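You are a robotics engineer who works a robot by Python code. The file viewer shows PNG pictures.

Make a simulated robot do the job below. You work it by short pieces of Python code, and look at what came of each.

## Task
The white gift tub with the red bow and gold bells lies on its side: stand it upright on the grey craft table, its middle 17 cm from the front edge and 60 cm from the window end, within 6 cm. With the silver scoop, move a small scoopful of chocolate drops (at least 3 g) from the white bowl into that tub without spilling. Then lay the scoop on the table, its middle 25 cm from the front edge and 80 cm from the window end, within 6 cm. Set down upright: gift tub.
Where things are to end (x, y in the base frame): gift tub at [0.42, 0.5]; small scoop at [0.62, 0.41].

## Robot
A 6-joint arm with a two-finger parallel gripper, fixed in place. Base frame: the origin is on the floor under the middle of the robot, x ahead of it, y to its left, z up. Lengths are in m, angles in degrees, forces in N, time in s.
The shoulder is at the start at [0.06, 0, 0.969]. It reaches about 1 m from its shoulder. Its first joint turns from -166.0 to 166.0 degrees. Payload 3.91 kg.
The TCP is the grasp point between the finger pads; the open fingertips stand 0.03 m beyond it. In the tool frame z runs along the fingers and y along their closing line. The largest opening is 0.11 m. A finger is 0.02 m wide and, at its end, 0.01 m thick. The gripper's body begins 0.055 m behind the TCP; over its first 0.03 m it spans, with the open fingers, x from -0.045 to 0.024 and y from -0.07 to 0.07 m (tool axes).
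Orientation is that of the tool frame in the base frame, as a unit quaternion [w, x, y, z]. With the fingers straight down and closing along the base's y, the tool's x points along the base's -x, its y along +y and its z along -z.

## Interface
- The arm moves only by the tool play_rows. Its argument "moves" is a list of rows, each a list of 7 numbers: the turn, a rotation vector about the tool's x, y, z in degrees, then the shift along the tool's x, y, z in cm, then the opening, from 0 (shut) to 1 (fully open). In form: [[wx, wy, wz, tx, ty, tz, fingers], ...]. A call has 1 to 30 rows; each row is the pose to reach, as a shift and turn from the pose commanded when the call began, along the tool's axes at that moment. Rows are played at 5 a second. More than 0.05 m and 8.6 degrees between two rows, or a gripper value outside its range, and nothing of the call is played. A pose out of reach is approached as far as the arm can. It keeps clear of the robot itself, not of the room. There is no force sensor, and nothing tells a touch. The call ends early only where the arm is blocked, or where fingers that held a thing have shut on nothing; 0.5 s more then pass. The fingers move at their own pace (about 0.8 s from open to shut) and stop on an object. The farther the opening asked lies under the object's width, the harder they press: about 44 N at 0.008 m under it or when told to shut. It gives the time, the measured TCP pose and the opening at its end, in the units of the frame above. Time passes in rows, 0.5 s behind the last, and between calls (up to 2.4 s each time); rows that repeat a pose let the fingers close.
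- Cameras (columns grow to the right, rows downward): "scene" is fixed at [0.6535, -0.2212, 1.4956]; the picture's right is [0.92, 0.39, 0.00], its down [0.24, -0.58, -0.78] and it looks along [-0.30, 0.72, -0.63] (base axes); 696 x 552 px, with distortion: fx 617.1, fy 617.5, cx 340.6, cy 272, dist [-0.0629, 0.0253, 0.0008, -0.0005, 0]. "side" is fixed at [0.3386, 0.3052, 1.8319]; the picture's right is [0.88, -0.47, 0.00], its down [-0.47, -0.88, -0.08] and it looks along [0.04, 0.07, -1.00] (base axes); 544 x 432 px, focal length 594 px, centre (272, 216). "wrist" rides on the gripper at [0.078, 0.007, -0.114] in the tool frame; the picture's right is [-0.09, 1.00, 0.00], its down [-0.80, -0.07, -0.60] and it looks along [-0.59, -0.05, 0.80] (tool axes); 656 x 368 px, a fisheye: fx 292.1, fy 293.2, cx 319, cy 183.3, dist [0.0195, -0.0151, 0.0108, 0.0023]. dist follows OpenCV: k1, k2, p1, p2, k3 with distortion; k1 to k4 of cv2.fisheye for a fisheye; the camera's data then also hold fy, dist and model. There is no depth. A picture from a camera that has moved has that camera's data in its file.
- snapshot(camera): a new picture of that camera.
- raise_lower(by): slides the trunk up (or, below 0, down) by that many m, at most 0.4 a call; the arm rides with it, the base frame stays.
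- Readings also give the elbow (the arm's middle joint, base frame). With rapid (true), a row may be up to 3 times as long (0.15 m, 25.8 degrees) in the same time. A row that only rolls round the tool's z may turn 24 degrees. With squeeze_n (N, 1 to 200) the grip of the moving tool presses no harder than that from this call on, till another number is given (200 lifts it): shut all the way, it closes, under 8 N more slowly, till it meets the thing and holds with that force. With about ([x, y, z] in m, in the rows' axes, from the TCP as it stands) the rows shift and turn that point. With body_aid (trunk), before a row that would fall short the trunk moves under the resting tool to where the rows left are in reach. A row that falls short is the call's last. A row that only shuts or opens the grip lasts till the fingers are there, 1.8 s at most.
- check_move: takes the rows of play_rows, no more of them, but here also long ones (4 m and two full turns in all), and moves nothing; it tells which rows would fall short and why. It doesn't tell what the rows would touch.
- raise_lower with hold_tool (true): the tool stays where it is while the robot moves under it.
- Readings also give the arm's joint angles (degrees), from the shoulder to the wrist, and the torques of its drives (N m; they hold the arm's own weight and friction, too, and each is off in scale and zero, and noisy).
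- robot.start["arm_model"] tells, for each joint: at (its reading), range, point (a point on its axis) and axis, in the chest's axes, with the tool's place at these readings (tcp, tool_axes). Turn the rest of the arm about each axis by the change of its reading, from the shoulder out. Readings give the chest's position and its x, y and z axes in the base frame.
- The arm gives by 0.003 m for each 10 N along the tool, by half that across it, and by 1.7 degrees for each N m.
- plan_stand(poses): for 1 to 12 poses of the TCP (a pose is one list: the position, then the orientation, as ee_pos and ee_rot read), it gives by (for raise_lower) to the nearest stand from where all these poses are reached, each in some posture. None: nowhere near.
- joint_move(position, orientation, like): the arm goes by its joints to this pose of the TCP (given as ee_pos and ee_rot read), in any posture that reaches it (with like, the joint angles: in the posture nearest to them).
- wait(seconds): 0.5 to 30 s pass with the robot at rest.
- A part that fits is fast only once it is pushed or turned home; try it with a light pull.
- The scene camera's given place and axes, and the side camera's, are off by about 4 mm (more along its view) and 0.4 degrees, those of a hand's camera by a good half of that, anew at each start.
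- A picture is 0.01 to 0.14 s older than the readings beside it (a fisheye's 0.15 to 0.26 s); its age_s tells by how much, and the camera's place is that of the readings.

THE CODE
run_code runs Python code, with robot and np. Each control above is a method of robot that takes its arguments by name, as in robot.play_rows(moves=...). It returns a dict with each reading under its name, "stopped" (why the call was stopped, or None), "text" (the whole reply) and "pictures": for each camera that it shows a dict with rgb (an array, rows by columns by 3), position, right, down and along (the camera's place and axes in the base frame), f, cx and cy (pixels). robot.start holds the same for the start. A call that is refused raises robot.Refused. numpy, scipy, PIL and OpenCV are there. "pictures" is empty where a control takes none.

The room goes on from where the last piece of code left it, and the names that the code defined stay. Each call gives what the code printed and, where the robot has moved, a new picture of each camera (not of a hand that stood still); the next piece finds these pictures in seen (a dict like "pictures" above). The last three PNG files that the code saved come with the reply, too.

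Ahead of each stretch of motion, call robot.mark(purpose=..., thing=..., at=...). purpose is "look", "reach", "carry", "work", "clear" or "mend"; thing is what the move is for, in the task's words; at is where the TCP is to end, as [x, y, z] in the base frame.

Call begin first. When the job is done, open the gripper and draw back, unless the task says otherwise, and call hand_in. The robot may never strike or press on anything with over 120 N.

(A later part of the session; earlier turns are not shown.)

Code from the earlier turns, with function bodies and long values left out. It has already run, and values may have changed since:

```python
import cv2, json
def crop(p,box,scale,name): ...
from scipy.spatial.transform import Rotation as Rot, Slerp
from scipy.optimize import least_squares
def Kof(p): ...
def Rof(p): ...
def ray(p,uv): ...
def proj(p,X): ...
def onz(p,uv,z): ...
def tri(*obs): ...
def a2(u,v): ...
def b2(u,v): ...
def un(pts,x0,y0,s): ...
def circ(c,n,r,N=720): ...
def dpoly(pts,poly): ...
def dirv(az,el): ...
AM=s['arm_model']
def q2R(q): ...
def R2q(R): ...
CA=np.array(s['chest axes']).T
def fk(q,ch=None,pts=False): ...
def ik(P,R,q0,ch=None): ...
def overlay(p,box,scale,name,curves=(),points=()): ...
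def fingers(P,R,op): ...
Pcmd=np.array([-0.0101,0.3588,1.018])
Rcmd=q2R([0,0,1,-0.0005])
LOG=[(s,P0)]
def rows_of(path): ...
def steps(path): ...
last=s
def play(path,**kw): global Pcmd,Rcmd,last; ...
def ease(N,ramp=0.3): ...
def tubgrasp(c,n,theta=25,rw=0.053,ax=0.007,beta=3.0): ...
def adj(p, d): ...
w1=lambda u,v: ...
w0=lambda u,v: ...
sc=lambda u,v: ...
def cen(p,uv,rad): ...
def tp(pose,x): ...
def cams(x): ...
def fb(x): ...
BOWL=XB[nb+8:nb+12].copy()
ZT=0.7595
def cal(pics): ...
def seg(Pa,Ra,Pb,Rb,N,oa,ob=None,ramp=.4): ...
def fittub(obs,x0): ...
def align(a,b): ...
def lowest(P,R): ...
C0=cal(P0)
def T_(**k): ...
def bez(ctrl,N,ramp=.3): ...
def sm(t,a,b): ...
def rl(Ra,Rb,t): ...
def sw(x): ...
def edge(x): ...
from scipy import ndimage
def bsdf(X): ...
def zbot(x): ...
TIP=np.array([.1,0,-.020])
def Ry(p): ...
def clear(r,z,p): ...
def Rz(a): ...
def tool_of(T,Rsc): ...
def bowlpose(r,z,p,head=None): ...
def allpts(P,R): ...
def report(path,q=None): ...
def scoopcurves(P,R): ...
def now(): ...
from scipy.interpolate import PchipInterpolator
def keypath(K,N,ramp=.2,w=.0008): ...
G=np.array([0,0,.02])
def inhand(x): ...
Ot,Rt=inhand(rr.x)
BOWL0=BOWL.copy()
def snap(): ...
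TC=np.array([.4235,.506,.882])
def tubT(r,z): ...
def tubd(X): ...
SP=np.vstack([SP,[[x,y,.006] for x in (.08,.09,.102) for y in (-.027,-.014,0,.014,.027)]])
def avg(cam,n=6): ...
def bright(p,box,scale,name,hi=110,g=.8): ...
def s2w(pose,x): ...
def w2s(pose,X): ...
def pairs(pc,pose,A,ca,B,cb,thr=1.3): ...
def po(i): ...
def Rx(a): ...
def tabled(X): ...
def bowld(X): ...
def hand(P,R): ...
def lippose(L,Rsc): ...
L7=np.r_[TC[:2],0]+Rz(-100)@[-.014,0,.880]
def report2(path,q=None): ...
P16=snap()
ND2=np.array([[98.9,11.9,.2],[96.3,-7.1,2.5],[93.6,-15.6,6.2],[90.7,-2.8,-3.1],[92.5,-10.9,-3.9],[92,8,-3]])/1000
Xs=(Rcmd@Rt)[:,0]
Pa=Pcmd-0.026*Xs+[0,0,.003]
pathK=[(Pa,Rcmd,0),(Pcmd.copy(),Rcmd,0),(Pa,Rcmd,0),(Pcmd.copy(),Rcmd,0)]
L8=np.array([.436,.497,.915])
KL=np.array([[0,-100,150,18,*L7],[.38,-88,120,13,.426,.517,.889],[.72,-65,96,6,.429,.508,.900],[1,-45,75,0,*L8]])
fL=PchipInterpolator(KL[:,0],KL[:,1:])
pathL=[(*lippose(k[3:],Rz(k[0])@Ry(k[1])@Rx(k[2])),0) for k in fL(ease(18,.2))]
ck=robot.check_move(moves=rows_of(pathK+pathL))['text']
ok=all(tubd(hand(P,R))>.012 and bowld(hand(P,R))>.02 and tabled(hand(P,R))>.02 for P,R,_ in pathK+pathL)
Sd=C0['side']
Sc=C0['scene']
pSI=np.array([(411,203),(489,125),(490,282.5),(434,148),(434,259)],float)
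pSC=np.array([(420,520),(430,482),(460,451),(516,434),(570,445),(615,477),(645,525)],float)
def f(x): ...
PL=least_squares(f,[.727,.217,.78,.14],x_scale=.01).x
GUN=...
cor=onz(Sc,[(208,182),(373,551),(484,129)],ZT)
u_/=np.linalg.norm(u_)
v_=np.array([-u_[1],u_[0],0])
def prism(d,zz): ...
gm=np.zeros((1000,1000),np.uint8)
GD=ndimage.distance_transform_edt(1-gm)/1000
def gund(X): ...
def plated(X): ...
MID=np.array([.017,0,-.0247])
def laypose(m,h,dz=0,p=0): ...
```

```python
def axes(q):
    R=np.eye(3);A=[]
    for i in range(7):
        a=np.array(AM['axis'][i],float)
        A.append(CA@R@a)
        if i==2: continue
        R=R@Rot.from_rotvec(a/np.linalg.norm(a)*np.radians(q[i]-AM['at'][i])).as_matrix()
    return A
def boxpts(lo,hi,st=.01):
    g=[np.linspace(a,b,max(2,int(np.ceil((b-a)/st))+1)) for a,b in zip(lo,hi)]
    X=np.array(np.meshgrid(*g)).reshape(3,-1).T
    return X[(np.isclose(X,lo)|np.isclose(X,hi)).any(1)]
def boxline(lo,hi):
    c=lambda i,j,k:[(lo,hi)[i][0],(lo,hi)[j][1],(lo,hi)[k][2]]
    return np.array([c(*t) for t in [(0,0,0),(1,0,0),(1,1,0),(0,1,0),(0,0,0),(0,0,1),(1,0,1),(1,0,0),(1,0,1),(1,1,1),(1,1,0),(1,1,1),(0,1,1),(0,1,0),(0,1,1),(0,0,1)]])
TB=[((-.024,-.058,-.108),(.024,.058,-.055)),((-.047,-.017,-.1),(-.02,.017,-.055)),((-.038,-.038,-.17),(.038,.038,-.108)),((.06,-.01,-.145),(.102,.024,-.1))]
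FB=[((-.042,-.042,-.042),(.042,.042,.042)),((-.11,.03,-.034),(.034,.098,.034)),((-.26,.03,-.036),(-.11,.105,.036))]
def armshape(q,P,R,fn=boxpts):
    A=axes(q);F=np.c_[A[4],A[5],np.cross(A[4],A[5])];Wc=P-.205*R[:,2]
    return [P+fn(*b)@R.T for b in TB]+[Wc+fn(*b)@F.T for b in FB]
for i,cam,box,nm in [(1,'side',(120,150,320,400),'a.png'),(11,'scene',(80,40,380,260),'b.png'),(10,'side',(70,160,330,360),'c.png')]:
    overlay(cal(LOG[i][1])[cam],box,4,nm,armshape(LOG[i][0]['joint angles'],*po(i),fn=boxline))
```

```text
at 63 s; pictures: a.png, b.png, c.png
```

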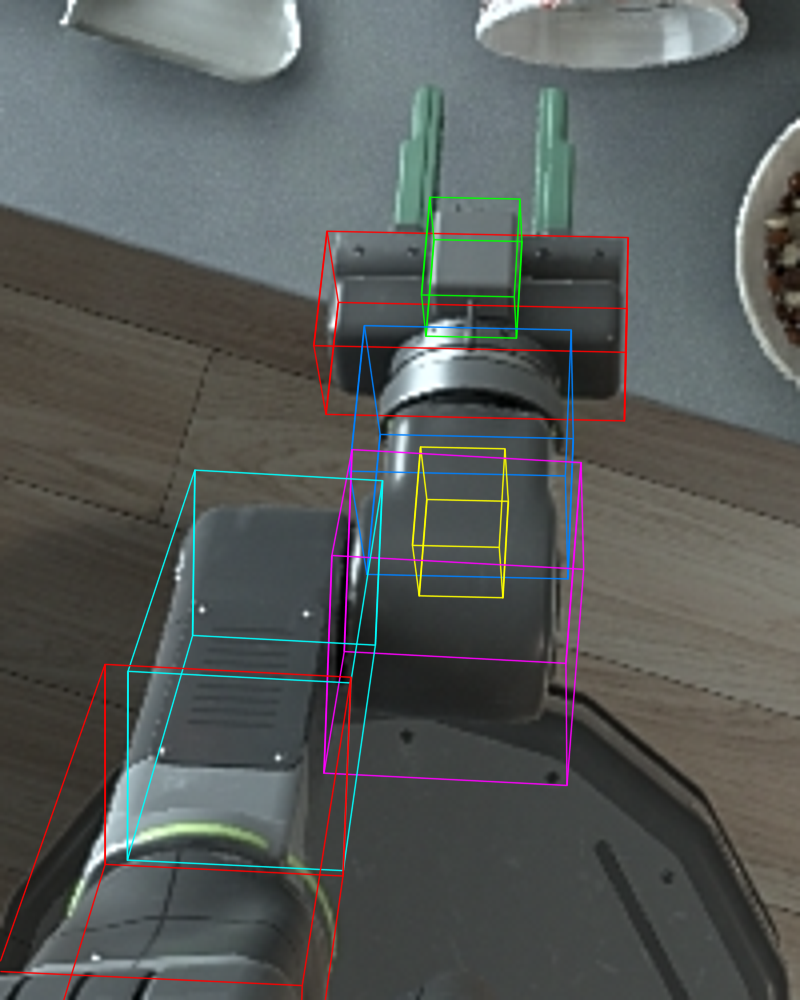

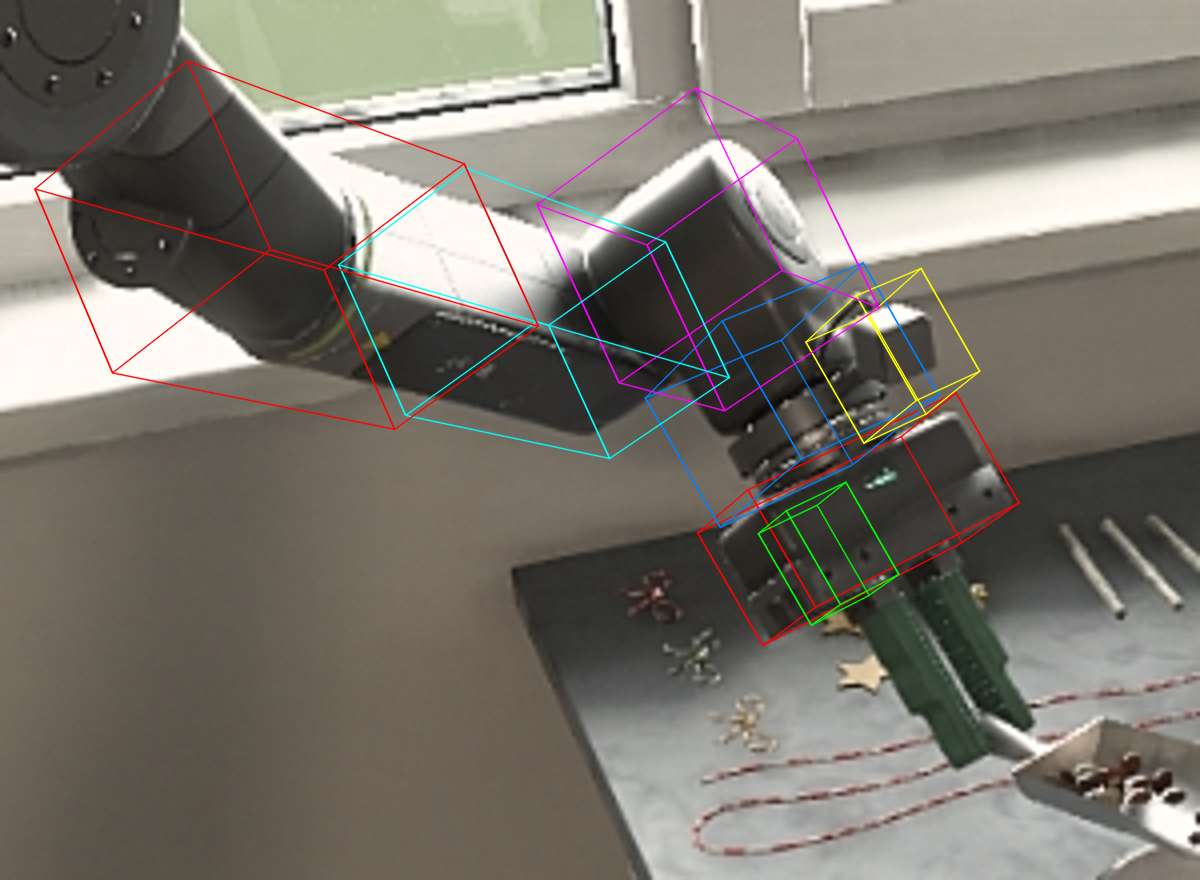

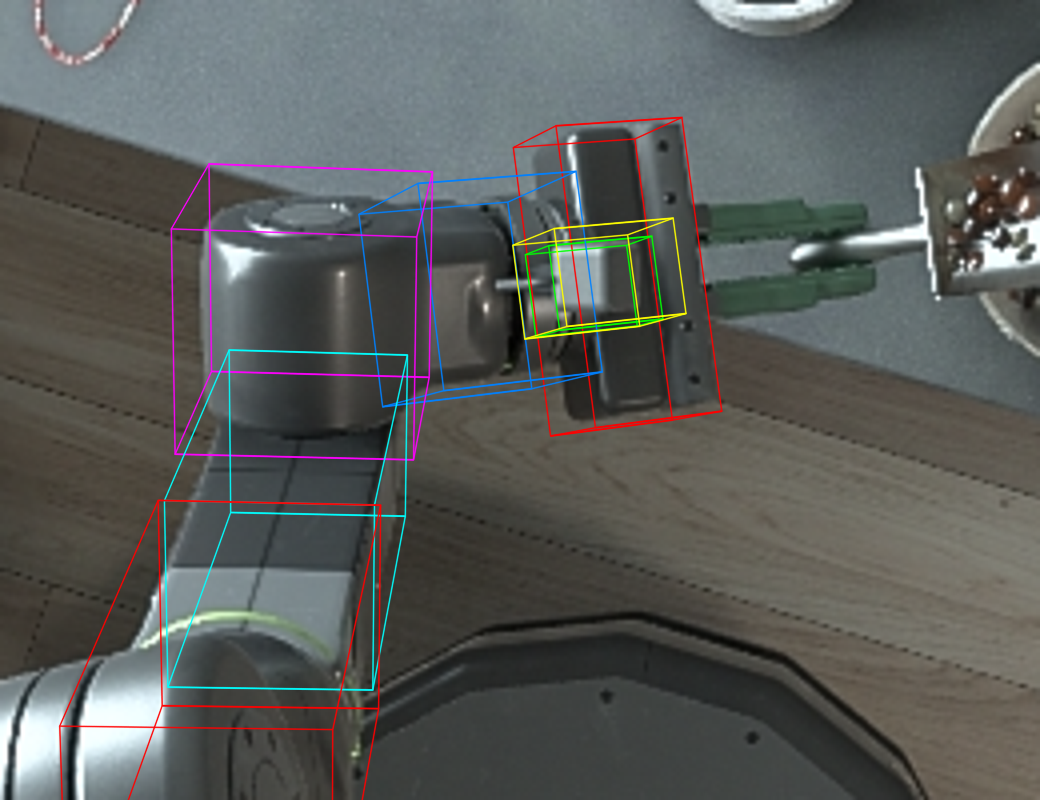

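```python
FB[2]=((-.26,-.04,-.04),(-.11,.10,.04))
TBp=np.vstack([boxpts(*b) for b in TB]+[boxpts((-.01,-.029,-.055),(.01,.029,.005)),boxpts((-.01,-.025,.005),(.01,.025,.03))]);FBp=np.vstack([boxpts(*b) for b in FB])
def arm(q,P,R,scoop=True):
    A=axes(q);F=np.c_[A[4],A[5],np.cross(A[4],A[5])]
    L=[P+TBp@R.T,P-.205*R[:,2]+FBp@F.T]
    if scoop: L.append(P+(Ot+np.vstack([SP,[[x,0,-.003] for x in np.arange(-.07,0,.005)]])@Rt.T)@R.T)
    return np.vstack(L)
def laypose(m,h,ro=0,dz=0,p=0):
    Rsc=Rz(h)@Ry(p)@Rx(ro);return tool_of(np.r_[m,ZT+.0247+dz]+Rsc@(TIP-[.017,0,0]),Rsc)
def tubs(X): return prism(np.linalg.norm(X[:,:2]-TC[:2],axis=1)-np.interp(X[:,2],[.76,.87],[.047,.059]),X[:,2]-.883)
def clr(X): return np.array([tubs(X),bowld(X),plated(X),gund(X)])
for h in (-75,-65,-55,-45,-35,-25,-15,-5,5,15):
  for ro in (-9.7,0,9.7):
    best=None;q,_=ik(*laypose([.63,.42],h,ro),[-50,55,0,70,-30,70,-70])
    for dx in np.arange(-.03,.036,.005):
        for dy in np.arange(-.01,.036,.005):
            if np.hypot(dx,dy)>.0365: continue
            P,R=laypose([.62+dx,.41+dy],h,ro);c=clr(arm(q,P,R))
            sc_=min((c+[0,0,.005,0]).min(),.025)-.1*np.hypot(dx,dy)
            if best is None or sc_>best[0]: best=(sc_,dx,dy,c,P,R)
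    print(h,ro,np.round(best[1:3],3),np.round(best[3]*1000),np.round(q))
```

```text
-75 -9.7 [-0.005  0.   ] [-12.  36.   0.   6.] [-52.  97.   0. -10. -25. 116. -63.]
-75 0 [0. 0.] [-8. 41.  1.  9.] [-53.  96.   0.  -8. -29. 113. -58.]
-75 9.7 [-0.015  0.   ] [14. 26.  8. 16.] [-54.  84.   0.  19. -32.  94. -45.]
-65 -9.7 [0. 0.] [-8. 49. -2.  9.] [-53.  96.   0.  -7. -28. 115. -71.]
-65 0 [-0.01   0.005] [14. 42.  6. 12.] [-55.  83.   0.  21. -30.  95. -58.]
-65 9.7 [0.   0.01] [12. 54.  6.  8.] [-55.  78.   0.  34. -34.  82. -47.]
-55 -9.7 [-0.005  0.005] [11. 51.  4. 13.] [-55.  83.   0.  21. -29.  97. -71.]
-55 0 [0.01 0.01] [13. 66.  3.  9.] [-55.  77.   0.  35. -32.  83. -61.]
-55 9.7 [0.01 0.02] [ 2. 72.  5.  4.] [-56.  73.   0.  46. -38.  72. -50.]
-45 -9.7 [0.01 0.01] [10. 67.  6. 14.] [-56.  77.   0.  36. -32.  85. -74.]
-45 0 [0.02 0.02] [ 7. 69.  5.  6.] [-56.  72.   0.  47. -36.  73. -65.]
-45 9.7 [0.015 0.03 ] [-8. 64. 12.  1.] [-56.  68.   0.  56. -42.  62. -53.]
-35 -9.7 [0.025 0.025] [ 8. 73. 14.  8.] [-56.  72.   0.  47. -36.  75. -78.]
-35 0 [0.02 0.03] [-5. 62. 16.  8.] [-56.  68.   0.  57. -40.  63. -68.]
-35 9.7 [0. 0.] [-14.  19.   0.  45.] [-56.  65.   0.  65. -47.  52. -56.]
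-25 -9.7 [0.015 0.03 ] [-8. 56. 27. 21.] [-56.  68.   0.  57. -40.  65. -81.]
-25 0 [0. 0.] [-11.  16.   5.  45.] [-56.  64.   0.  66. -44.  54. -71.]
-25 9.7 [ 0.015 -0.005] [-1.  1.  0. 56.] [-54.  62.   0.  74. -53.  42. -58.]
-15 -9.7 [0. 0.] [-13.  10.  13.  52.] [-56.  64.   0.  67. -45.  56. -84.]
-15 0 [ 0.02 -0.01] [ 3.  1.  4. 62.] [-54.  61.   0.  74. -50.  44. -74.]
-15 9.7 [0.03  0.015] [ 6.  4. 19. 46.] [-52.  59.   0.  81. -61.  33. -59.]
-5 -9.7 [ 0.025 -0.01 ] [ 1.  5. 12. 68.] [-54.  61.   0.  75. -52.  46. -86.]
-5 0 [0.015 0.   ] [ 1.  1. 19. 64.] [-52.  59.   0.  81. -57.  35. -76.]
-5 9.7 [0.02 0.03] [-1. -4. 48. 34.] [-49.  57.   0.  87. -71.  24. -59.]
5 -9.7 [0.035 0.01 ] [ 5.  7. 41. 54.] [-52.  59.   0.  81. -60.  37. -88.]
5 0 [0.01  0.015] [ 3.  1. 48. 47.] [-49.  57.   0.  86. -67.  26. -77.]
5 9.7 [0.   0.01] [ 11. -10.  43.  51.] [-45.  55.   0.  91. -87.  15. -55.]
15 -9.7 [0.02 0.03] [ 4.  1. 70. 27.] [-49.  57.   0.  87. -70.  28. -88.]
15 0 [0.005 0.035] [ 0. -0. 79. 17.] [-45.  55.   0.  91. -79.  17. -76.]
15 9.7 [0.   0.03] [ 16. -10.  76.  21.] [ -38.   54.    0.   93. -112.    6.  -43.]
at 63 s; pictures: none, as the robot has not moved
```

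```python
Ot1,Rt1=Ot.copy(),Rt.copy()
def piv(a):
    D=Rt1@Ry(a)@Rt1.T;return G+D@(Ot1-G),D@Rt1
for a in (-10,-15,-20):
    Ot,Rt=piv(a)
    for h in (-35,-25,-15,-5):
        for m in ((.62,.415),(.625,.425),(.635,.43)):
            P,R=laypose(m,h);q,_=ik(P,R,[-50,55,0,70,-30,70,-70]);print(a,h,m,np.round(clr(arm(q,P,R))*1000),np.round(q))
Ot,Rt=Ot1,Rt1
```

```text
-10 -35 (0.62, 0.415) [ 5. 36.  5. 40.] [-54.  65.   0.  57. -29.  61. -76.]
-10 -35 (0.625, 0.425) [ 5. 45.  7. 28.] [-54.  67.   0.  54. -28.  62. -77.]
-10 -35 (0.635, 0.43) [11. 51.  8. 20.] [-54.  68.   0.  51. -28.  64. -78.]
-10 -25 (0.62, 0.415) [ 5. 21.  6. 51.] [-54.  62.   0.  64. -31.  53. -82.]
-10 -25 (0.625, 0.425) [ 5. 30. 13. 42.] [-54.  64.   0.  62. -30.  55. -83.]
-10 -25 (0.635, 0.43) [12. 35. 15. 33.] [-54.  65.   0.  59. -30.  56. -85.]
-10 -15 (0.62, 0.415) [ 5. 11. 14. 62.] [-53.  60.   0.  71. -33.  46. -89.]
-10 -15 (0.625, 0.425) [ 4. 13. 22. 51.] [-53.  61.   0.  68. -32.  47. -90.]
-10 -15 (0.635, 0.43) [12. 17. 26. 44.] [-53.  62.   0.  65. -32.  48. -92.]
-10 -5 (0.62, 0.415) [ 7.  8. 26. 60.] [-52.  58.   0.  76. -35.  38. -97.]
-10 -5 (0.625, 0.425) [ 6. 11. 35. 50.] [-52.  59.   0.  73. -34.  40. -98.]
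-10 -5 (0.635, 0.43) [11. 11. 39. 44.] [ -52.   60.    0.   71.  -33.   41. -100.]
-15 -35 (0.62, 0.415) [13. 36.  5. 40.] [-53.  65.   0.  56. -23.  61. -81.]
-15 -35 (0.625, 0.425) [15. 44.  7. 29.] [-53.  66.   0.  53. -22.  63. -81.]
-15 -35 (0.635, 0.43) [22. 50.  8. 21.] [-53.  67.   0.  50. -22.  64. -82.]
-15 -25 (0.62, 0.415) [13. 23.  6. 53.] [-53.  62.   0.  62. -24.  54. -89.]
-15 -25 (0.625, 0.425) [13. 30. 13. 42.] [-53.  63.   0.  59. -24.  56. -89.]
-15 -25 (0.635, 0.43) [20. 36. 15. 33.] [-52.  65.   0.  56. -23.  57. -90.]
-15 -15 (0.62, 0.415) [13. 15. 14. 62.] [-52.  60.   0.  67. -25.  48. -97.]
-15 -15 (0.625, 0.425) [12. 16. 22. 51.] [-52.  61.   0.  65. -24.  49. -98.]
-15 -15 (0.635, 0.43) [20. 20. 26. 44.] [-52.  62.   0.  62. -24.  51. -99.]
-15 -5 (0.62, 0.415) [16.  9. 26. 60.] [ -51.   58.    0.   72.  -25.   42. -107.]
-15 -5 (0.625, 0.425) [15. 15. 35. 50.] [ -51.   59.    0.   69.  -24.   43. -107.]
-15 -5 (0.635, 0.43) [22. 15. 39. 44.] [ -51.   60.    0.   67.  -24.   45. -109.]
-20 -35 (0.62, 0.415) [21. 35.  5. 40.] [-51.  65.   0.  54. -17.  62. -86.]
-20 -35 (0.625, 0.425) [23. 43.  7. 29.] [-52.  66.   0.  51. -16.  63. -86.]
-20 -35 (0.635, 0.43) [32. 50.  8. 21.] [-51.  67.   0.  48. -16.  65. -87.]
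-20 -25 (0.62, 0.415) [22. 24.  6. 53.] [-51.  62.   0.  59. -17.  56. -95.]
-20 -25 (0.625, 0.425) [22. 31. 13. 42.] [-51.  63.   0.  57. -17.  58. -95.]
-20 -25 (0.635, 0.43) [29. 37. 15. 33.] [-51.  65.   0.  54. -17.  59. -96.]
-20 -15 (0.62, 0.415) [21. 19. 14. 62.] [ -51.   60.    0.   64.  -17.   51. -104.]
-20 -15 (0.625, 0.425) [21. 20. 22. 51.] [ -51.   61.    0.   61.  -17.   53. -104.]
-20 -15 (0.635, 0.43) [29. 23. 26. 44.] [ -50.   63.    0.   59.  -17.   54. -105.]
-20 -5 (0.62, 0.415) [26. 11. 26. 60.] [ -50.   58.    0.   68.  -17.   47. -115.]
-20 -5 (0.625, 0.425) [26. 19. 35. 50.] [ -50.   60.    0.   65.  -17.   48. -115.]
-20 -5 (0.635, 0.43) [32. 19. 39. 44.] [ -50.   61.    0.   63.  -16.   49. -116.]
at 63 s; pictures: none, as the robot has not moved
```

```python
HL=-17;ML=np.array([.63,.427]);NOSE=np.array([.088,0,-.0245])
Nw=np.r_[ML,ZT+.003]+Rz(HL)@[.088-.017,0,0]
def nosepose(N,Rsc): return tool_of(N+Rsc@(TIP-NOSE),Rsc)
Nn=Pcmd+Rcmd@(Ot+Rt@NOSE)
pts,ts=bez([Nn,Nn+[.09,-.035,.005],Nw+[-.06,.02,.135],Nw+[-.005,0,.045],Nw],19,.3)
pathM=[(*nosepose(N,rl(Rcmd@Rt,Rz(HL)@Ry(20),np.sin(min(1,t/.92)*np.pi/2))),0) for N,t in zip(pts,ts)]
def report3(path,scoop=True):
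    q=np.array(last['joint angles']);mn=1
    for P,R,o in path:
        q,_=ik(P,R,q);X=arm(q,P,R,scoop);c=clr(X);mn=min(mn,c.min());print(np.round(q),P.round(3),np.round(c*1000),'table %.1f'%((X[:,2].min()-ZT)*1e3))
    return mn
mn=report3(pathM);print(steps(pathM))
ck=robot.check_move(moves=rows_of(pathM))['text'];print(ck)
if 'every row' in ck and mn>.014 and steps(pathM)[1]<8.6:
    robot.mark(purpose='carry',thing='silver scoop',at=[0.568,0.446,0.80])
    r=play(pathM)
    P18=snap();overlay(P18['scene'],(380,270,580,450),5,'a.png',scoopcurves(*now()));bright(P18['side'],(230,105,300,170),14,'b.png')
```

```text
[-48.  43.   0.  47.  39.  88. -88.] [0.415 0.517 1.064] [ 23. 130. 285. 141.] table 147.0
[-49.  44.   0.  46.  37.  89. -89.] [0.419 0.517 1.064] [ 24. 125. 278. 140.] table 147.7
[-50.  44.   0.  45.  33.  90. -90.] [0.425 0.516 1.063] [ 25. 119. 265. 138.] table 148.7
[-51.  45.   0.  43.  28.  90. -91.] [0.433 0.514 1.061] [ 26. 113. 248. 138.] table 149.4
[-52.  45.   0.  43.  22.  91. -93.] [0.442 0.511 1.056] [ 29. 109. 231. 137.] table 149.6
[-53.  46.   0.  43.  17.  90. -95.] [0.452 0.506 1.049] [ 43. 107. 213. 135.] table 148.7
[-53.  46.   0.  44.  11.  88. -97.] [0.463 0.501 1.039] [ 58. 106. 196. 131.] table 146.6
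[ -54.   47.    0.   45.    6.   86. -100.] [0.475 0.494 1.027] [ 68. 104. 180. 126.] table 142.8
[ -54.   47.    0.   47.    1.   84. -102.] [0.488 0.486 1.013] [ 74. 102. 164. 122.] table 137.2
[ -54.   48.    0.   49.   -3.   80. -103.] [0.502 0.478 0.997] [ 74.  99. 148. 115.] table 129.3
[ -53.   49.    0.   51.   -6.   77. -104.] [0.517 0.47  0.98 ] [ 74.  98. 131. 107.] table 118.8
[ -53.   50.    0.   53.   -9.   73. -105.] [0.531 0.462 0.96 ] [ 70.  94. 111.  98.] table 105.5
[ -52.   52.    0.   54.  -12.   70. -106.] [0.545 0.455 0.939] [71. 86. 90. 90.] table 89.3
[ -51.   53.    0.   56.  -14.   67. -106.] [0.558 0.449 0.916] [71. 73. 69. 81.] table 70.4
[ -51.   55.    0.   56.  -15.   64. -106.] [0.568 0.445 0.894] [65. 59. 51. 71.] table 50.3
[ -50.   57.    0.   56.  -15.   62. -106.] [0.575 0.442 0.875] [56. 51. 35. 63.] table 31.3
[ -50.   58.    0.   56.  -16.   61. -106.] [0.58  0.441 0.859] [53. 50. 22. 56.] table 15.8
[ -50.   59.    0.   56.  -16.   60. -106.] [0.581 0.441 0.849] [52. 48. 17. 53.] table 5.9
[ -50.   59.    0.   56.  -16.   60. -106.] [0.582 0.441 0.846] [51. 47. 17. 52.] table 2.5
(np.float64(0.026432328862369365), np.float64(6.46270695562736))
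every row is in reach
clock: 66.7
ee_pos: [0.5831, 0.4415, 0.8469]
ee_rot: [0.021, 0.981, -0.144, 0.126]
opening: 0.0153
joint angles: [-49.5, 59.0, 0.0, 57.0, -15.7, 59.1, -106.4]
joint torques: [-0.09, -29.22, -0.11, -7.52, -1.26, -0.2, -0.06]
elbow: [0.2849, 0.2621, 1.2332]
joints allow a turn about the tool's z of: [270.0, -60.0]
trunk travel left (down, up): [-0.384, 0.156]
chest position: [0.0009, 0.0011, 0.9679]
chest axes: [[1.0, 0.0, -0.0011], [0.0, 1.0, -0.0018], [0.0011, 0.0018, 1.0]]
stopped None err mm [1.389  0.6979 0.829 ] deg [ 0.2043 -0.0823  0.18  ]
at 67 s; pictures: scene, wrist, side, a.png, b.png
```

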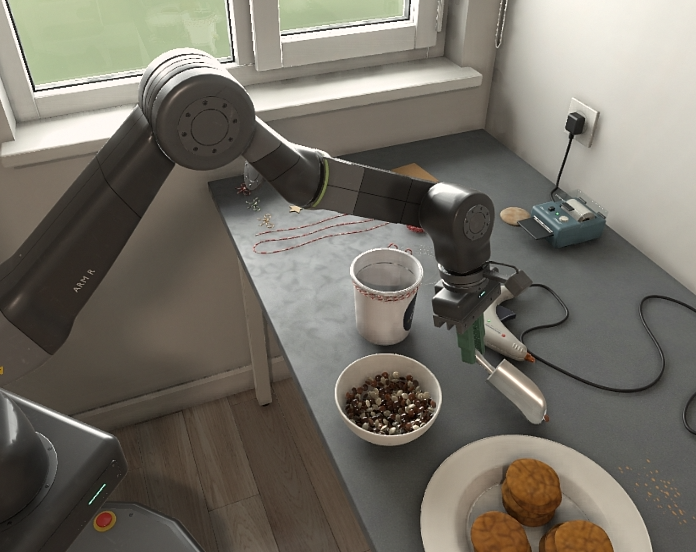

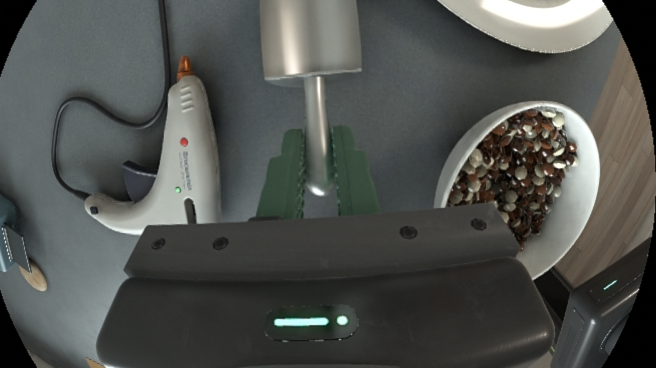

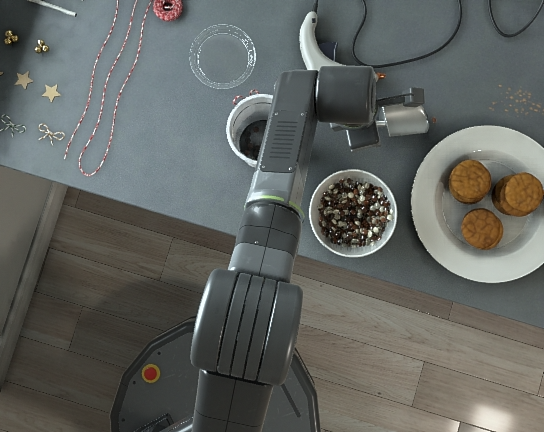

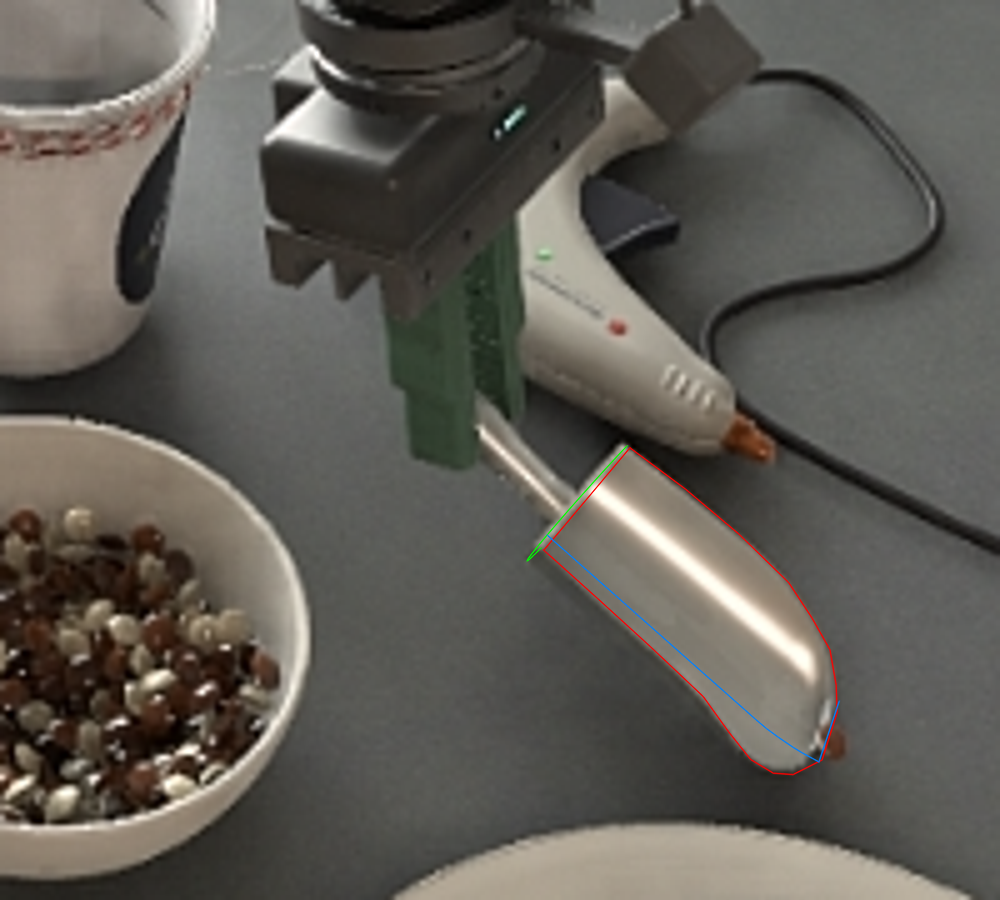

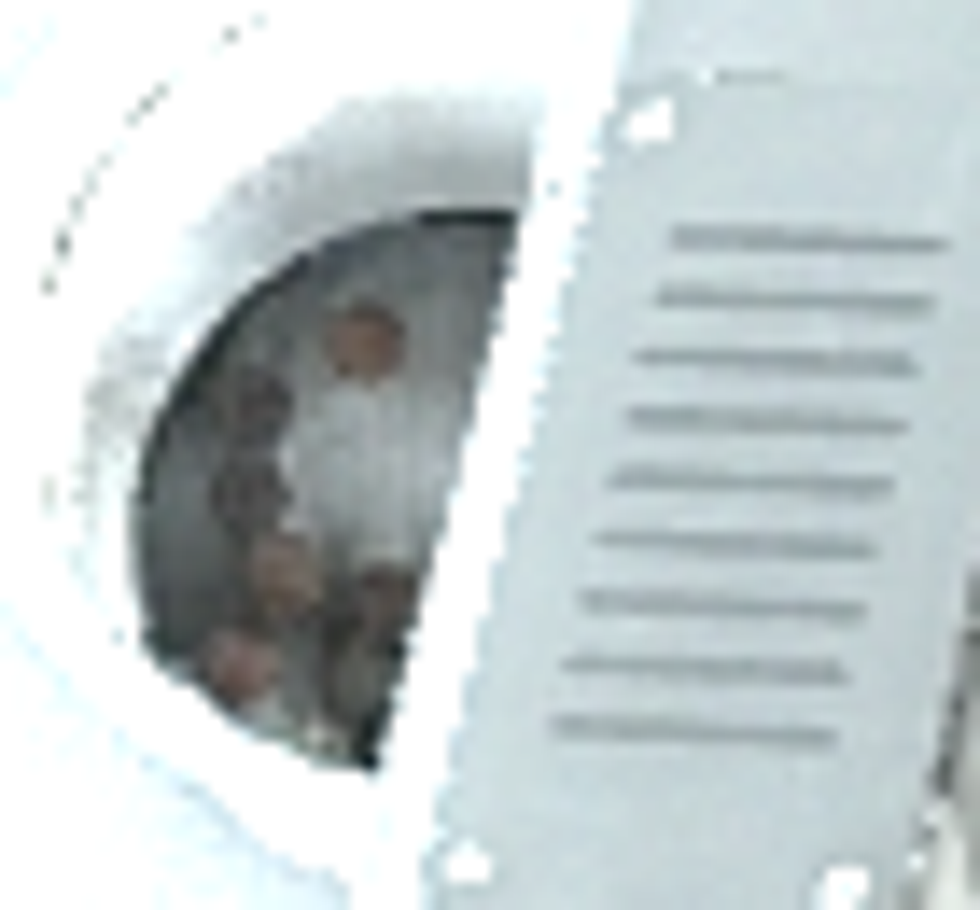

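```python
LOG.append((last,dict(seen)))
Gs=Rt1.T@(G-Ot1);print(Gs)
pathN=[]
for t in ease(8,.35):
    N=Nw-[0,0,.003*min(1,t*4)];Rsc=Rz(HL)@Ry(20*(1-t));Gw=N+Rsc@(Gs-NOSE)
    pathN.append((Gw-Rcmd@G,Rcmd,0))
mn=report3(pathN,False)
if mn>.014:
    robot.mark(purpose='carry',thing='silver scoop',at=[float(v) for v in pathN[-1][0]])
    r=play(pathN,squeeze_n=8)
    Ot,Rt=piv(-20)
    P19=snap();overlay(P19['scene'],(380,270,580,450),5,'a.png',scoopcurves(*now()));overlay(P19['wrist'],(200,0,440,220),4,'b.png',scoopcurves(*now()))
```

```text
[-0.0431 -0.0011 -0.0039]
[ -50.   60.    0.   57.  -16.   59. -106.] [0.581 0.441 0.844] [ 50.  46. 103.  54.] table 52.4
[ -50.   60.    0.   57.  -16.   59. -105.] [0.578 0.442 0.837] [ 46.  45. 103.  53.] table 45.8
[ -50.   60.    0.   58.  -16.   58. -105.] [0.575 0.443 0.829] [ 41.  43. 104.  51.] table 37.9
[ -50.   61.    0.   58.  -16.   57. -104.] [0.573 0.444 0.822] [ 36.  43. 105.  51.] table 30.6
[ -50.   61.    0.   59.  -17.   56. -104.] [0.571 0.444 0.814] [ 32.  36. 106.  49.] table 23.2
[ -51.   62.    0.   59.  -17.   55. -103.] [0.569 0.445 0.807] [ 28.  29. 108.  48.] table 15.9
[ -51.   62.    0.   59.  -17.   55. -103.] [0.568 0.445 0.802] [ 26.  24. 109.  47.] table 10.3
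[ -51.   62.    0.   59.  -17.   54. -103.] [0.567 0.445 0.799] [ 26.  23. 109.  47.] table 8.2
clock: 68.6
ee_pos: [0.5677, 0.4468, 0.7991]
ee_rot: [0.023, 0.981, -0.143, 0.126]
opening: 0.0158
joint angles: [-50.7, 62.0, 0.0, 59.8, -17.1, 54.0, -103.1]
joint torques: [-0.34, -29.38, 0.02, -6.71, -0.86, -0.08, -0.13]
elbow: [0.2834, 0.2794, 1.2133]
joints allow a turn about the tool's z of: [270.0, -70.0]
trunk travel left (down, up): [-0.384, 0.156]
chest position: [0.0009, 0.0011, 0.9679]
chest axes: [[1.0, 0.0, -0.0011], [0.0, 1.0, -0.0019], [0.0011, 0.0019, 1.0]]
stopped None err mm [ 0.2959  1.6238 -0.3714] deg [-0.035  -0.0463  0.2637]
at 69 s; pictures: scene, wrist, side, a.png, b.png
```

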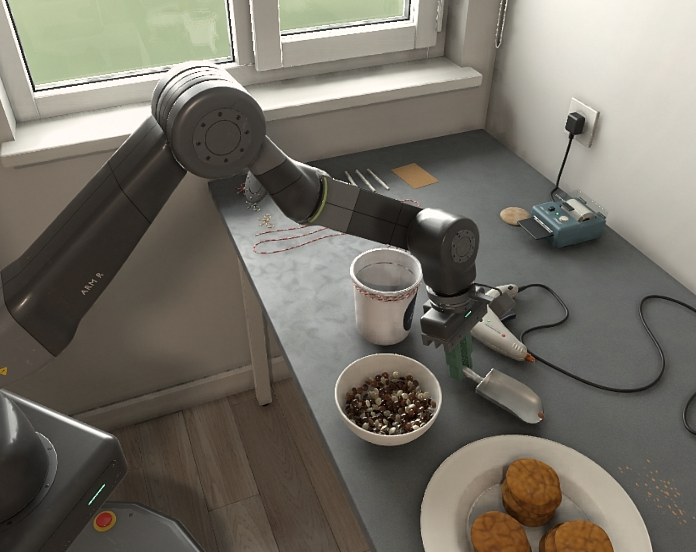

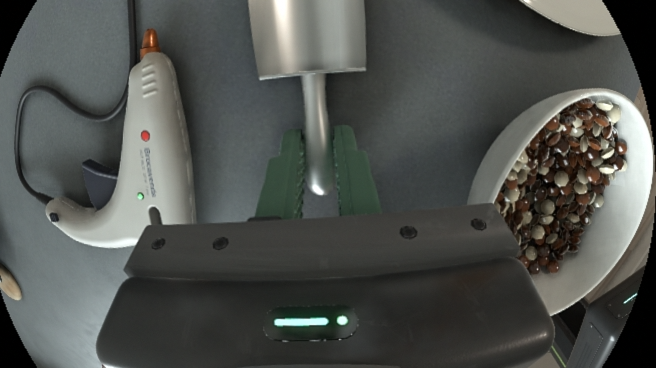

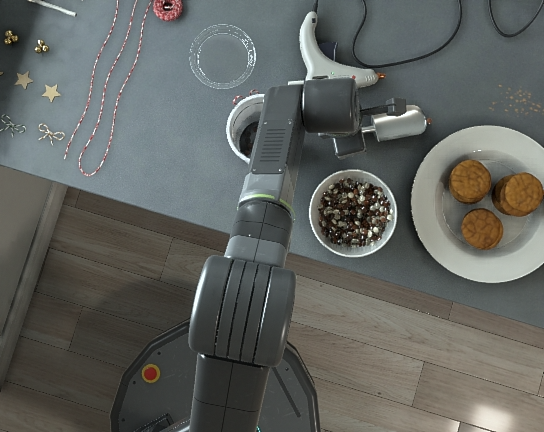

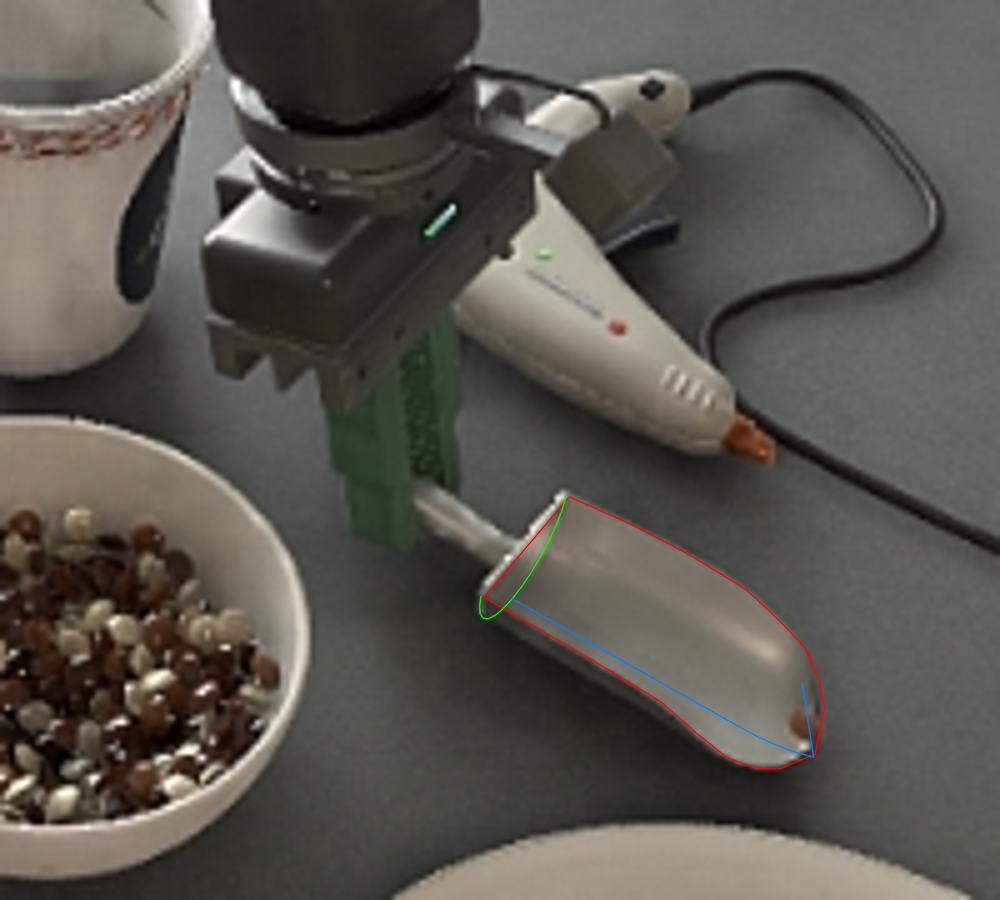

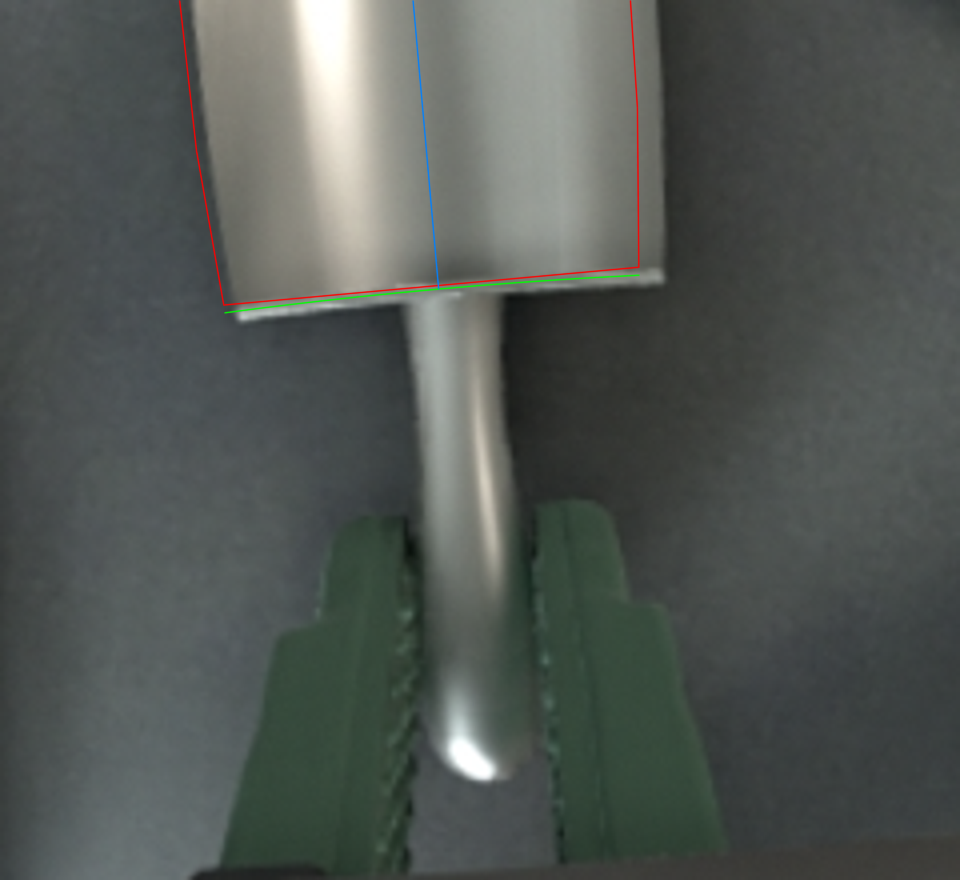

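```python
LOG.append((last,dict(seen)))
Pe=np.array([.51,.32,1.0])
pts,ts=bez([Pcmd,Pcmd+[0,0,.07],Pcmd+[-.015,-.03,.16],Pe],11,.35)
pathO=[(Pcmd.copy(),Rcmd,.04)]+[(P,Rcmd,.04+.07*sm(t,.15,.9)) for P,t in zip(pts,ts)]
mn=report3(pathO,False);print(steps(pathO))
if mn>.014:
    robot.mark(purpose='clear',thing='silver scoop',at=[float(v) for v in Pe])
    r=play(pathO,squeeze_n=200)
    P20=snap();bright(P20['side'],(230,105,300,170),14,'b.png');crop(P20['side'],(150,0,480,280),3.5,'a.png')
```

```text
[ -51.   62.    0.   59.  -17.   54. -103.] [0.567 0.445 0.799] [ 26.  23. 109.  47.] table 8.2
[ -51.   62.    0.   59.  -17.   55. -103.] [0.567 0.445 0.806] [ 27.  28. 109.  48.] table 14.6
[ -51.   60.    0.   59.  -17.   57. -104.] [0.567 0.444 0.824] [ 31.  40. 109.  53.] table 32.6
[ -51.   58.    0.   60.  -16.   59. -105.] [0.565 0.44  0.85 ] [ 37.  39. 113.  62.] table 59.0
[ -50.   54.    0.   60.  -16.   61. -105.] [0.561 0.432 0.88 ] [ 52.  38. 123.  86.] table 88.7
[ -50.   51.    0.   62.  -15.   62. -106.] [0.555 0.419 0.908] [ 76.  53. 137. 115.] table 117.2
[ -50.   47.    0.   65.  -15.   64. -107.] [0.548 0.403 0.935] [ 94.  75. 153. 146.] table 143.3
[ -49.   43.    0.   67.  -15.   64. -108.] [0.539 0.384 0.958] [105.  98. 169. 178.] table 166.3
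[ -48.   40.    0.   71.  -15.   65. -109.] [0.529 0.361 0.977] [121. 117. 184. 208.] table 185.4
[ -48.   36.    0.   74.  -15.   64. -110.] [0.519 0.34  0.99 ] [137. 130. 195. 234.] table 198.8
[ -47.   34.    0.   76.  -15.   64. -110.] [0.512 0.325 0.998] [149. 138. 202. 251.] table 206.4
[ -47.   33.    0.   77.  -15.   64. -110.] [0.51 0.32 1.  ] [153. 140. 205. 257.] table 208.7
(np.float64(0.03158696437903784), np.float64(0.0))
clock: 72.1
ee_pos: [0.5093, 0.3199, 1.0014]
ee_rot: [0.02, 0.981, -0.146, 0.126]
opening: 0.11
joint angles: [-46.9, 32.9, 0.0, 77.4, -14.7, 63.9, -110.5]
joint torques: [-0.45, -19.95, 0.04, -8.17, -1.24, -0.07, -0.02]
elbow: [0.1931, 0.141, 1.357]
joints allow a turn about the tool's z of: [280.0, -60.0]
trunk travel left (down, up): [-0.384, 0.156]
chest position: [0.0005, 0.0004, 0.9679]
chest axes: [[1.0, 0.0, -0.0007], [0.0, 1.0, -0.0012], [0.0007, 0.0012, 1.0]]
stopped None err mm [-0.7 -0.1  1.4] deg [ 0.3455 -0.1042 -0.0305]
at 72 s; pictures: scene, wrist, side, b.png, a.png
```

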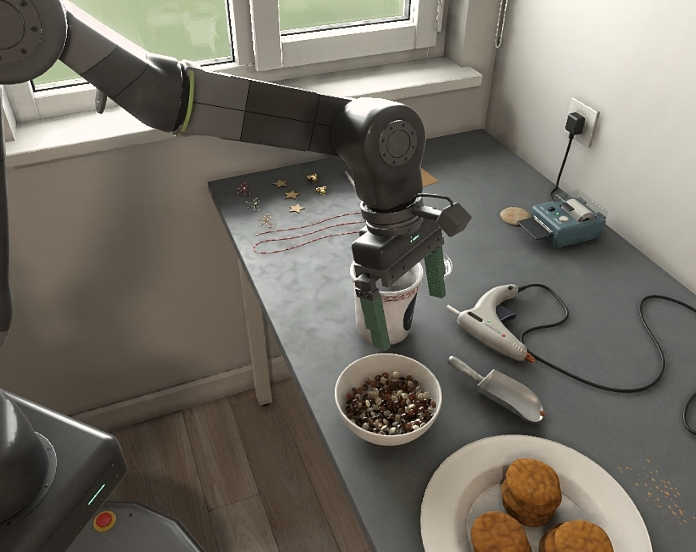

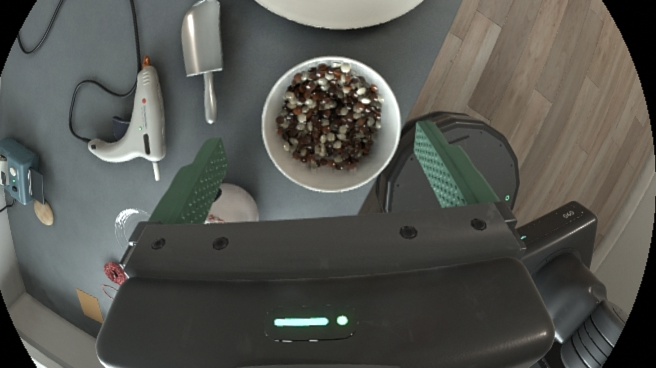

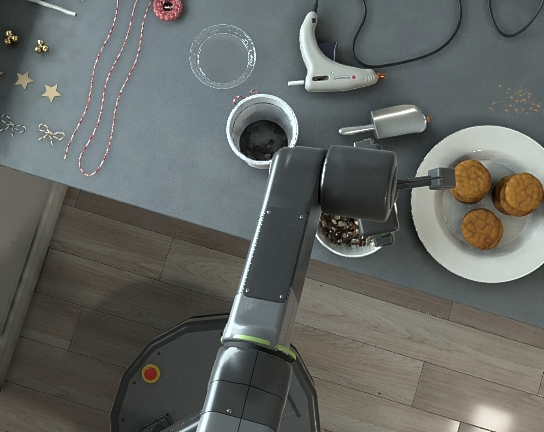

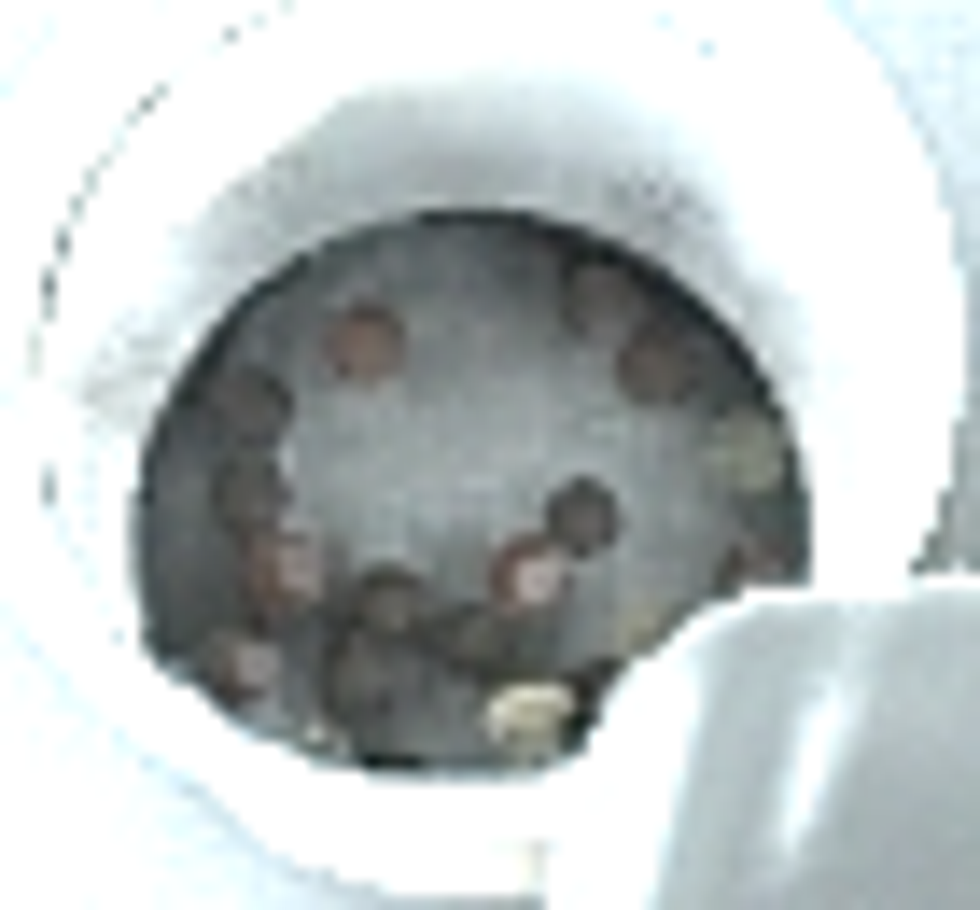

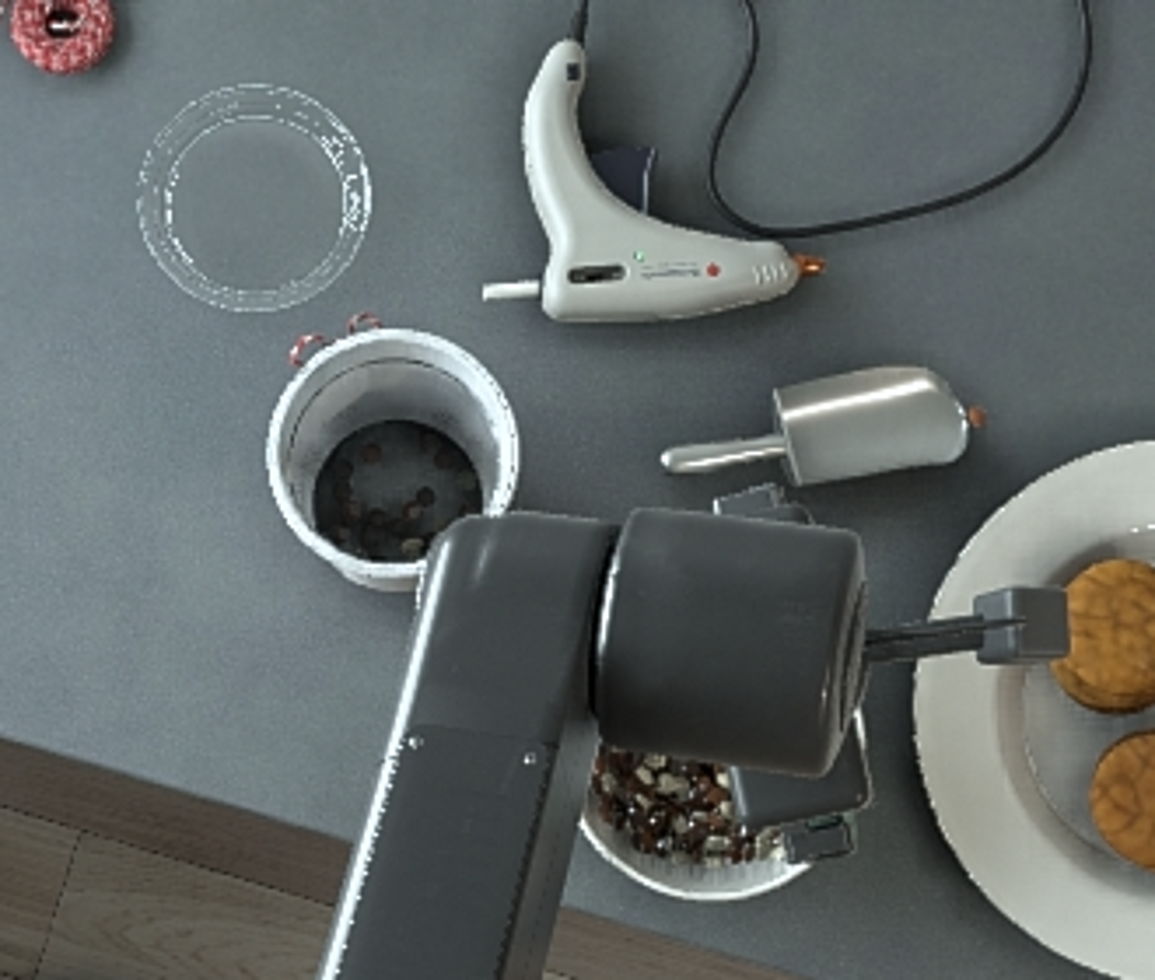

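```python
a=onz(P20['side'],un((661,461),150,0,3.5),.782);b=onz(P20['side'],un((969,415),150,0,3.5),.765);m=(a+b)/2
t=onz(P20['side'],un((393,452),150,0,3.5),.882)
for nme,p,g_ in (('scoop',m,[.62,.41]),('tub',t,[.42,.5])): print(nme,p,'off',np.linalg.norm(p[:2]-g_),'front',(p-cor[0])@v_,'window',(p-cor[0])@u_)
print('bowl moved',np.linalg.norm(BOWL[:2]-BOWL0[:2]))
```

```text
scoop [0.63   0.4317 0.7735] off 0.023844910719466594 front 0.27198452128350975 window 0.782175954373327
tub [0.4238 0.5055 0.882 ] off 0.006653388714584345 front 0.1777054675131273 window 0.5845340390158311
bowl moved 0.010099228636492104
at 72 s; pictures: none, as the robot has not moved
```

Request:
hand_in()

```text
Handed in.
```

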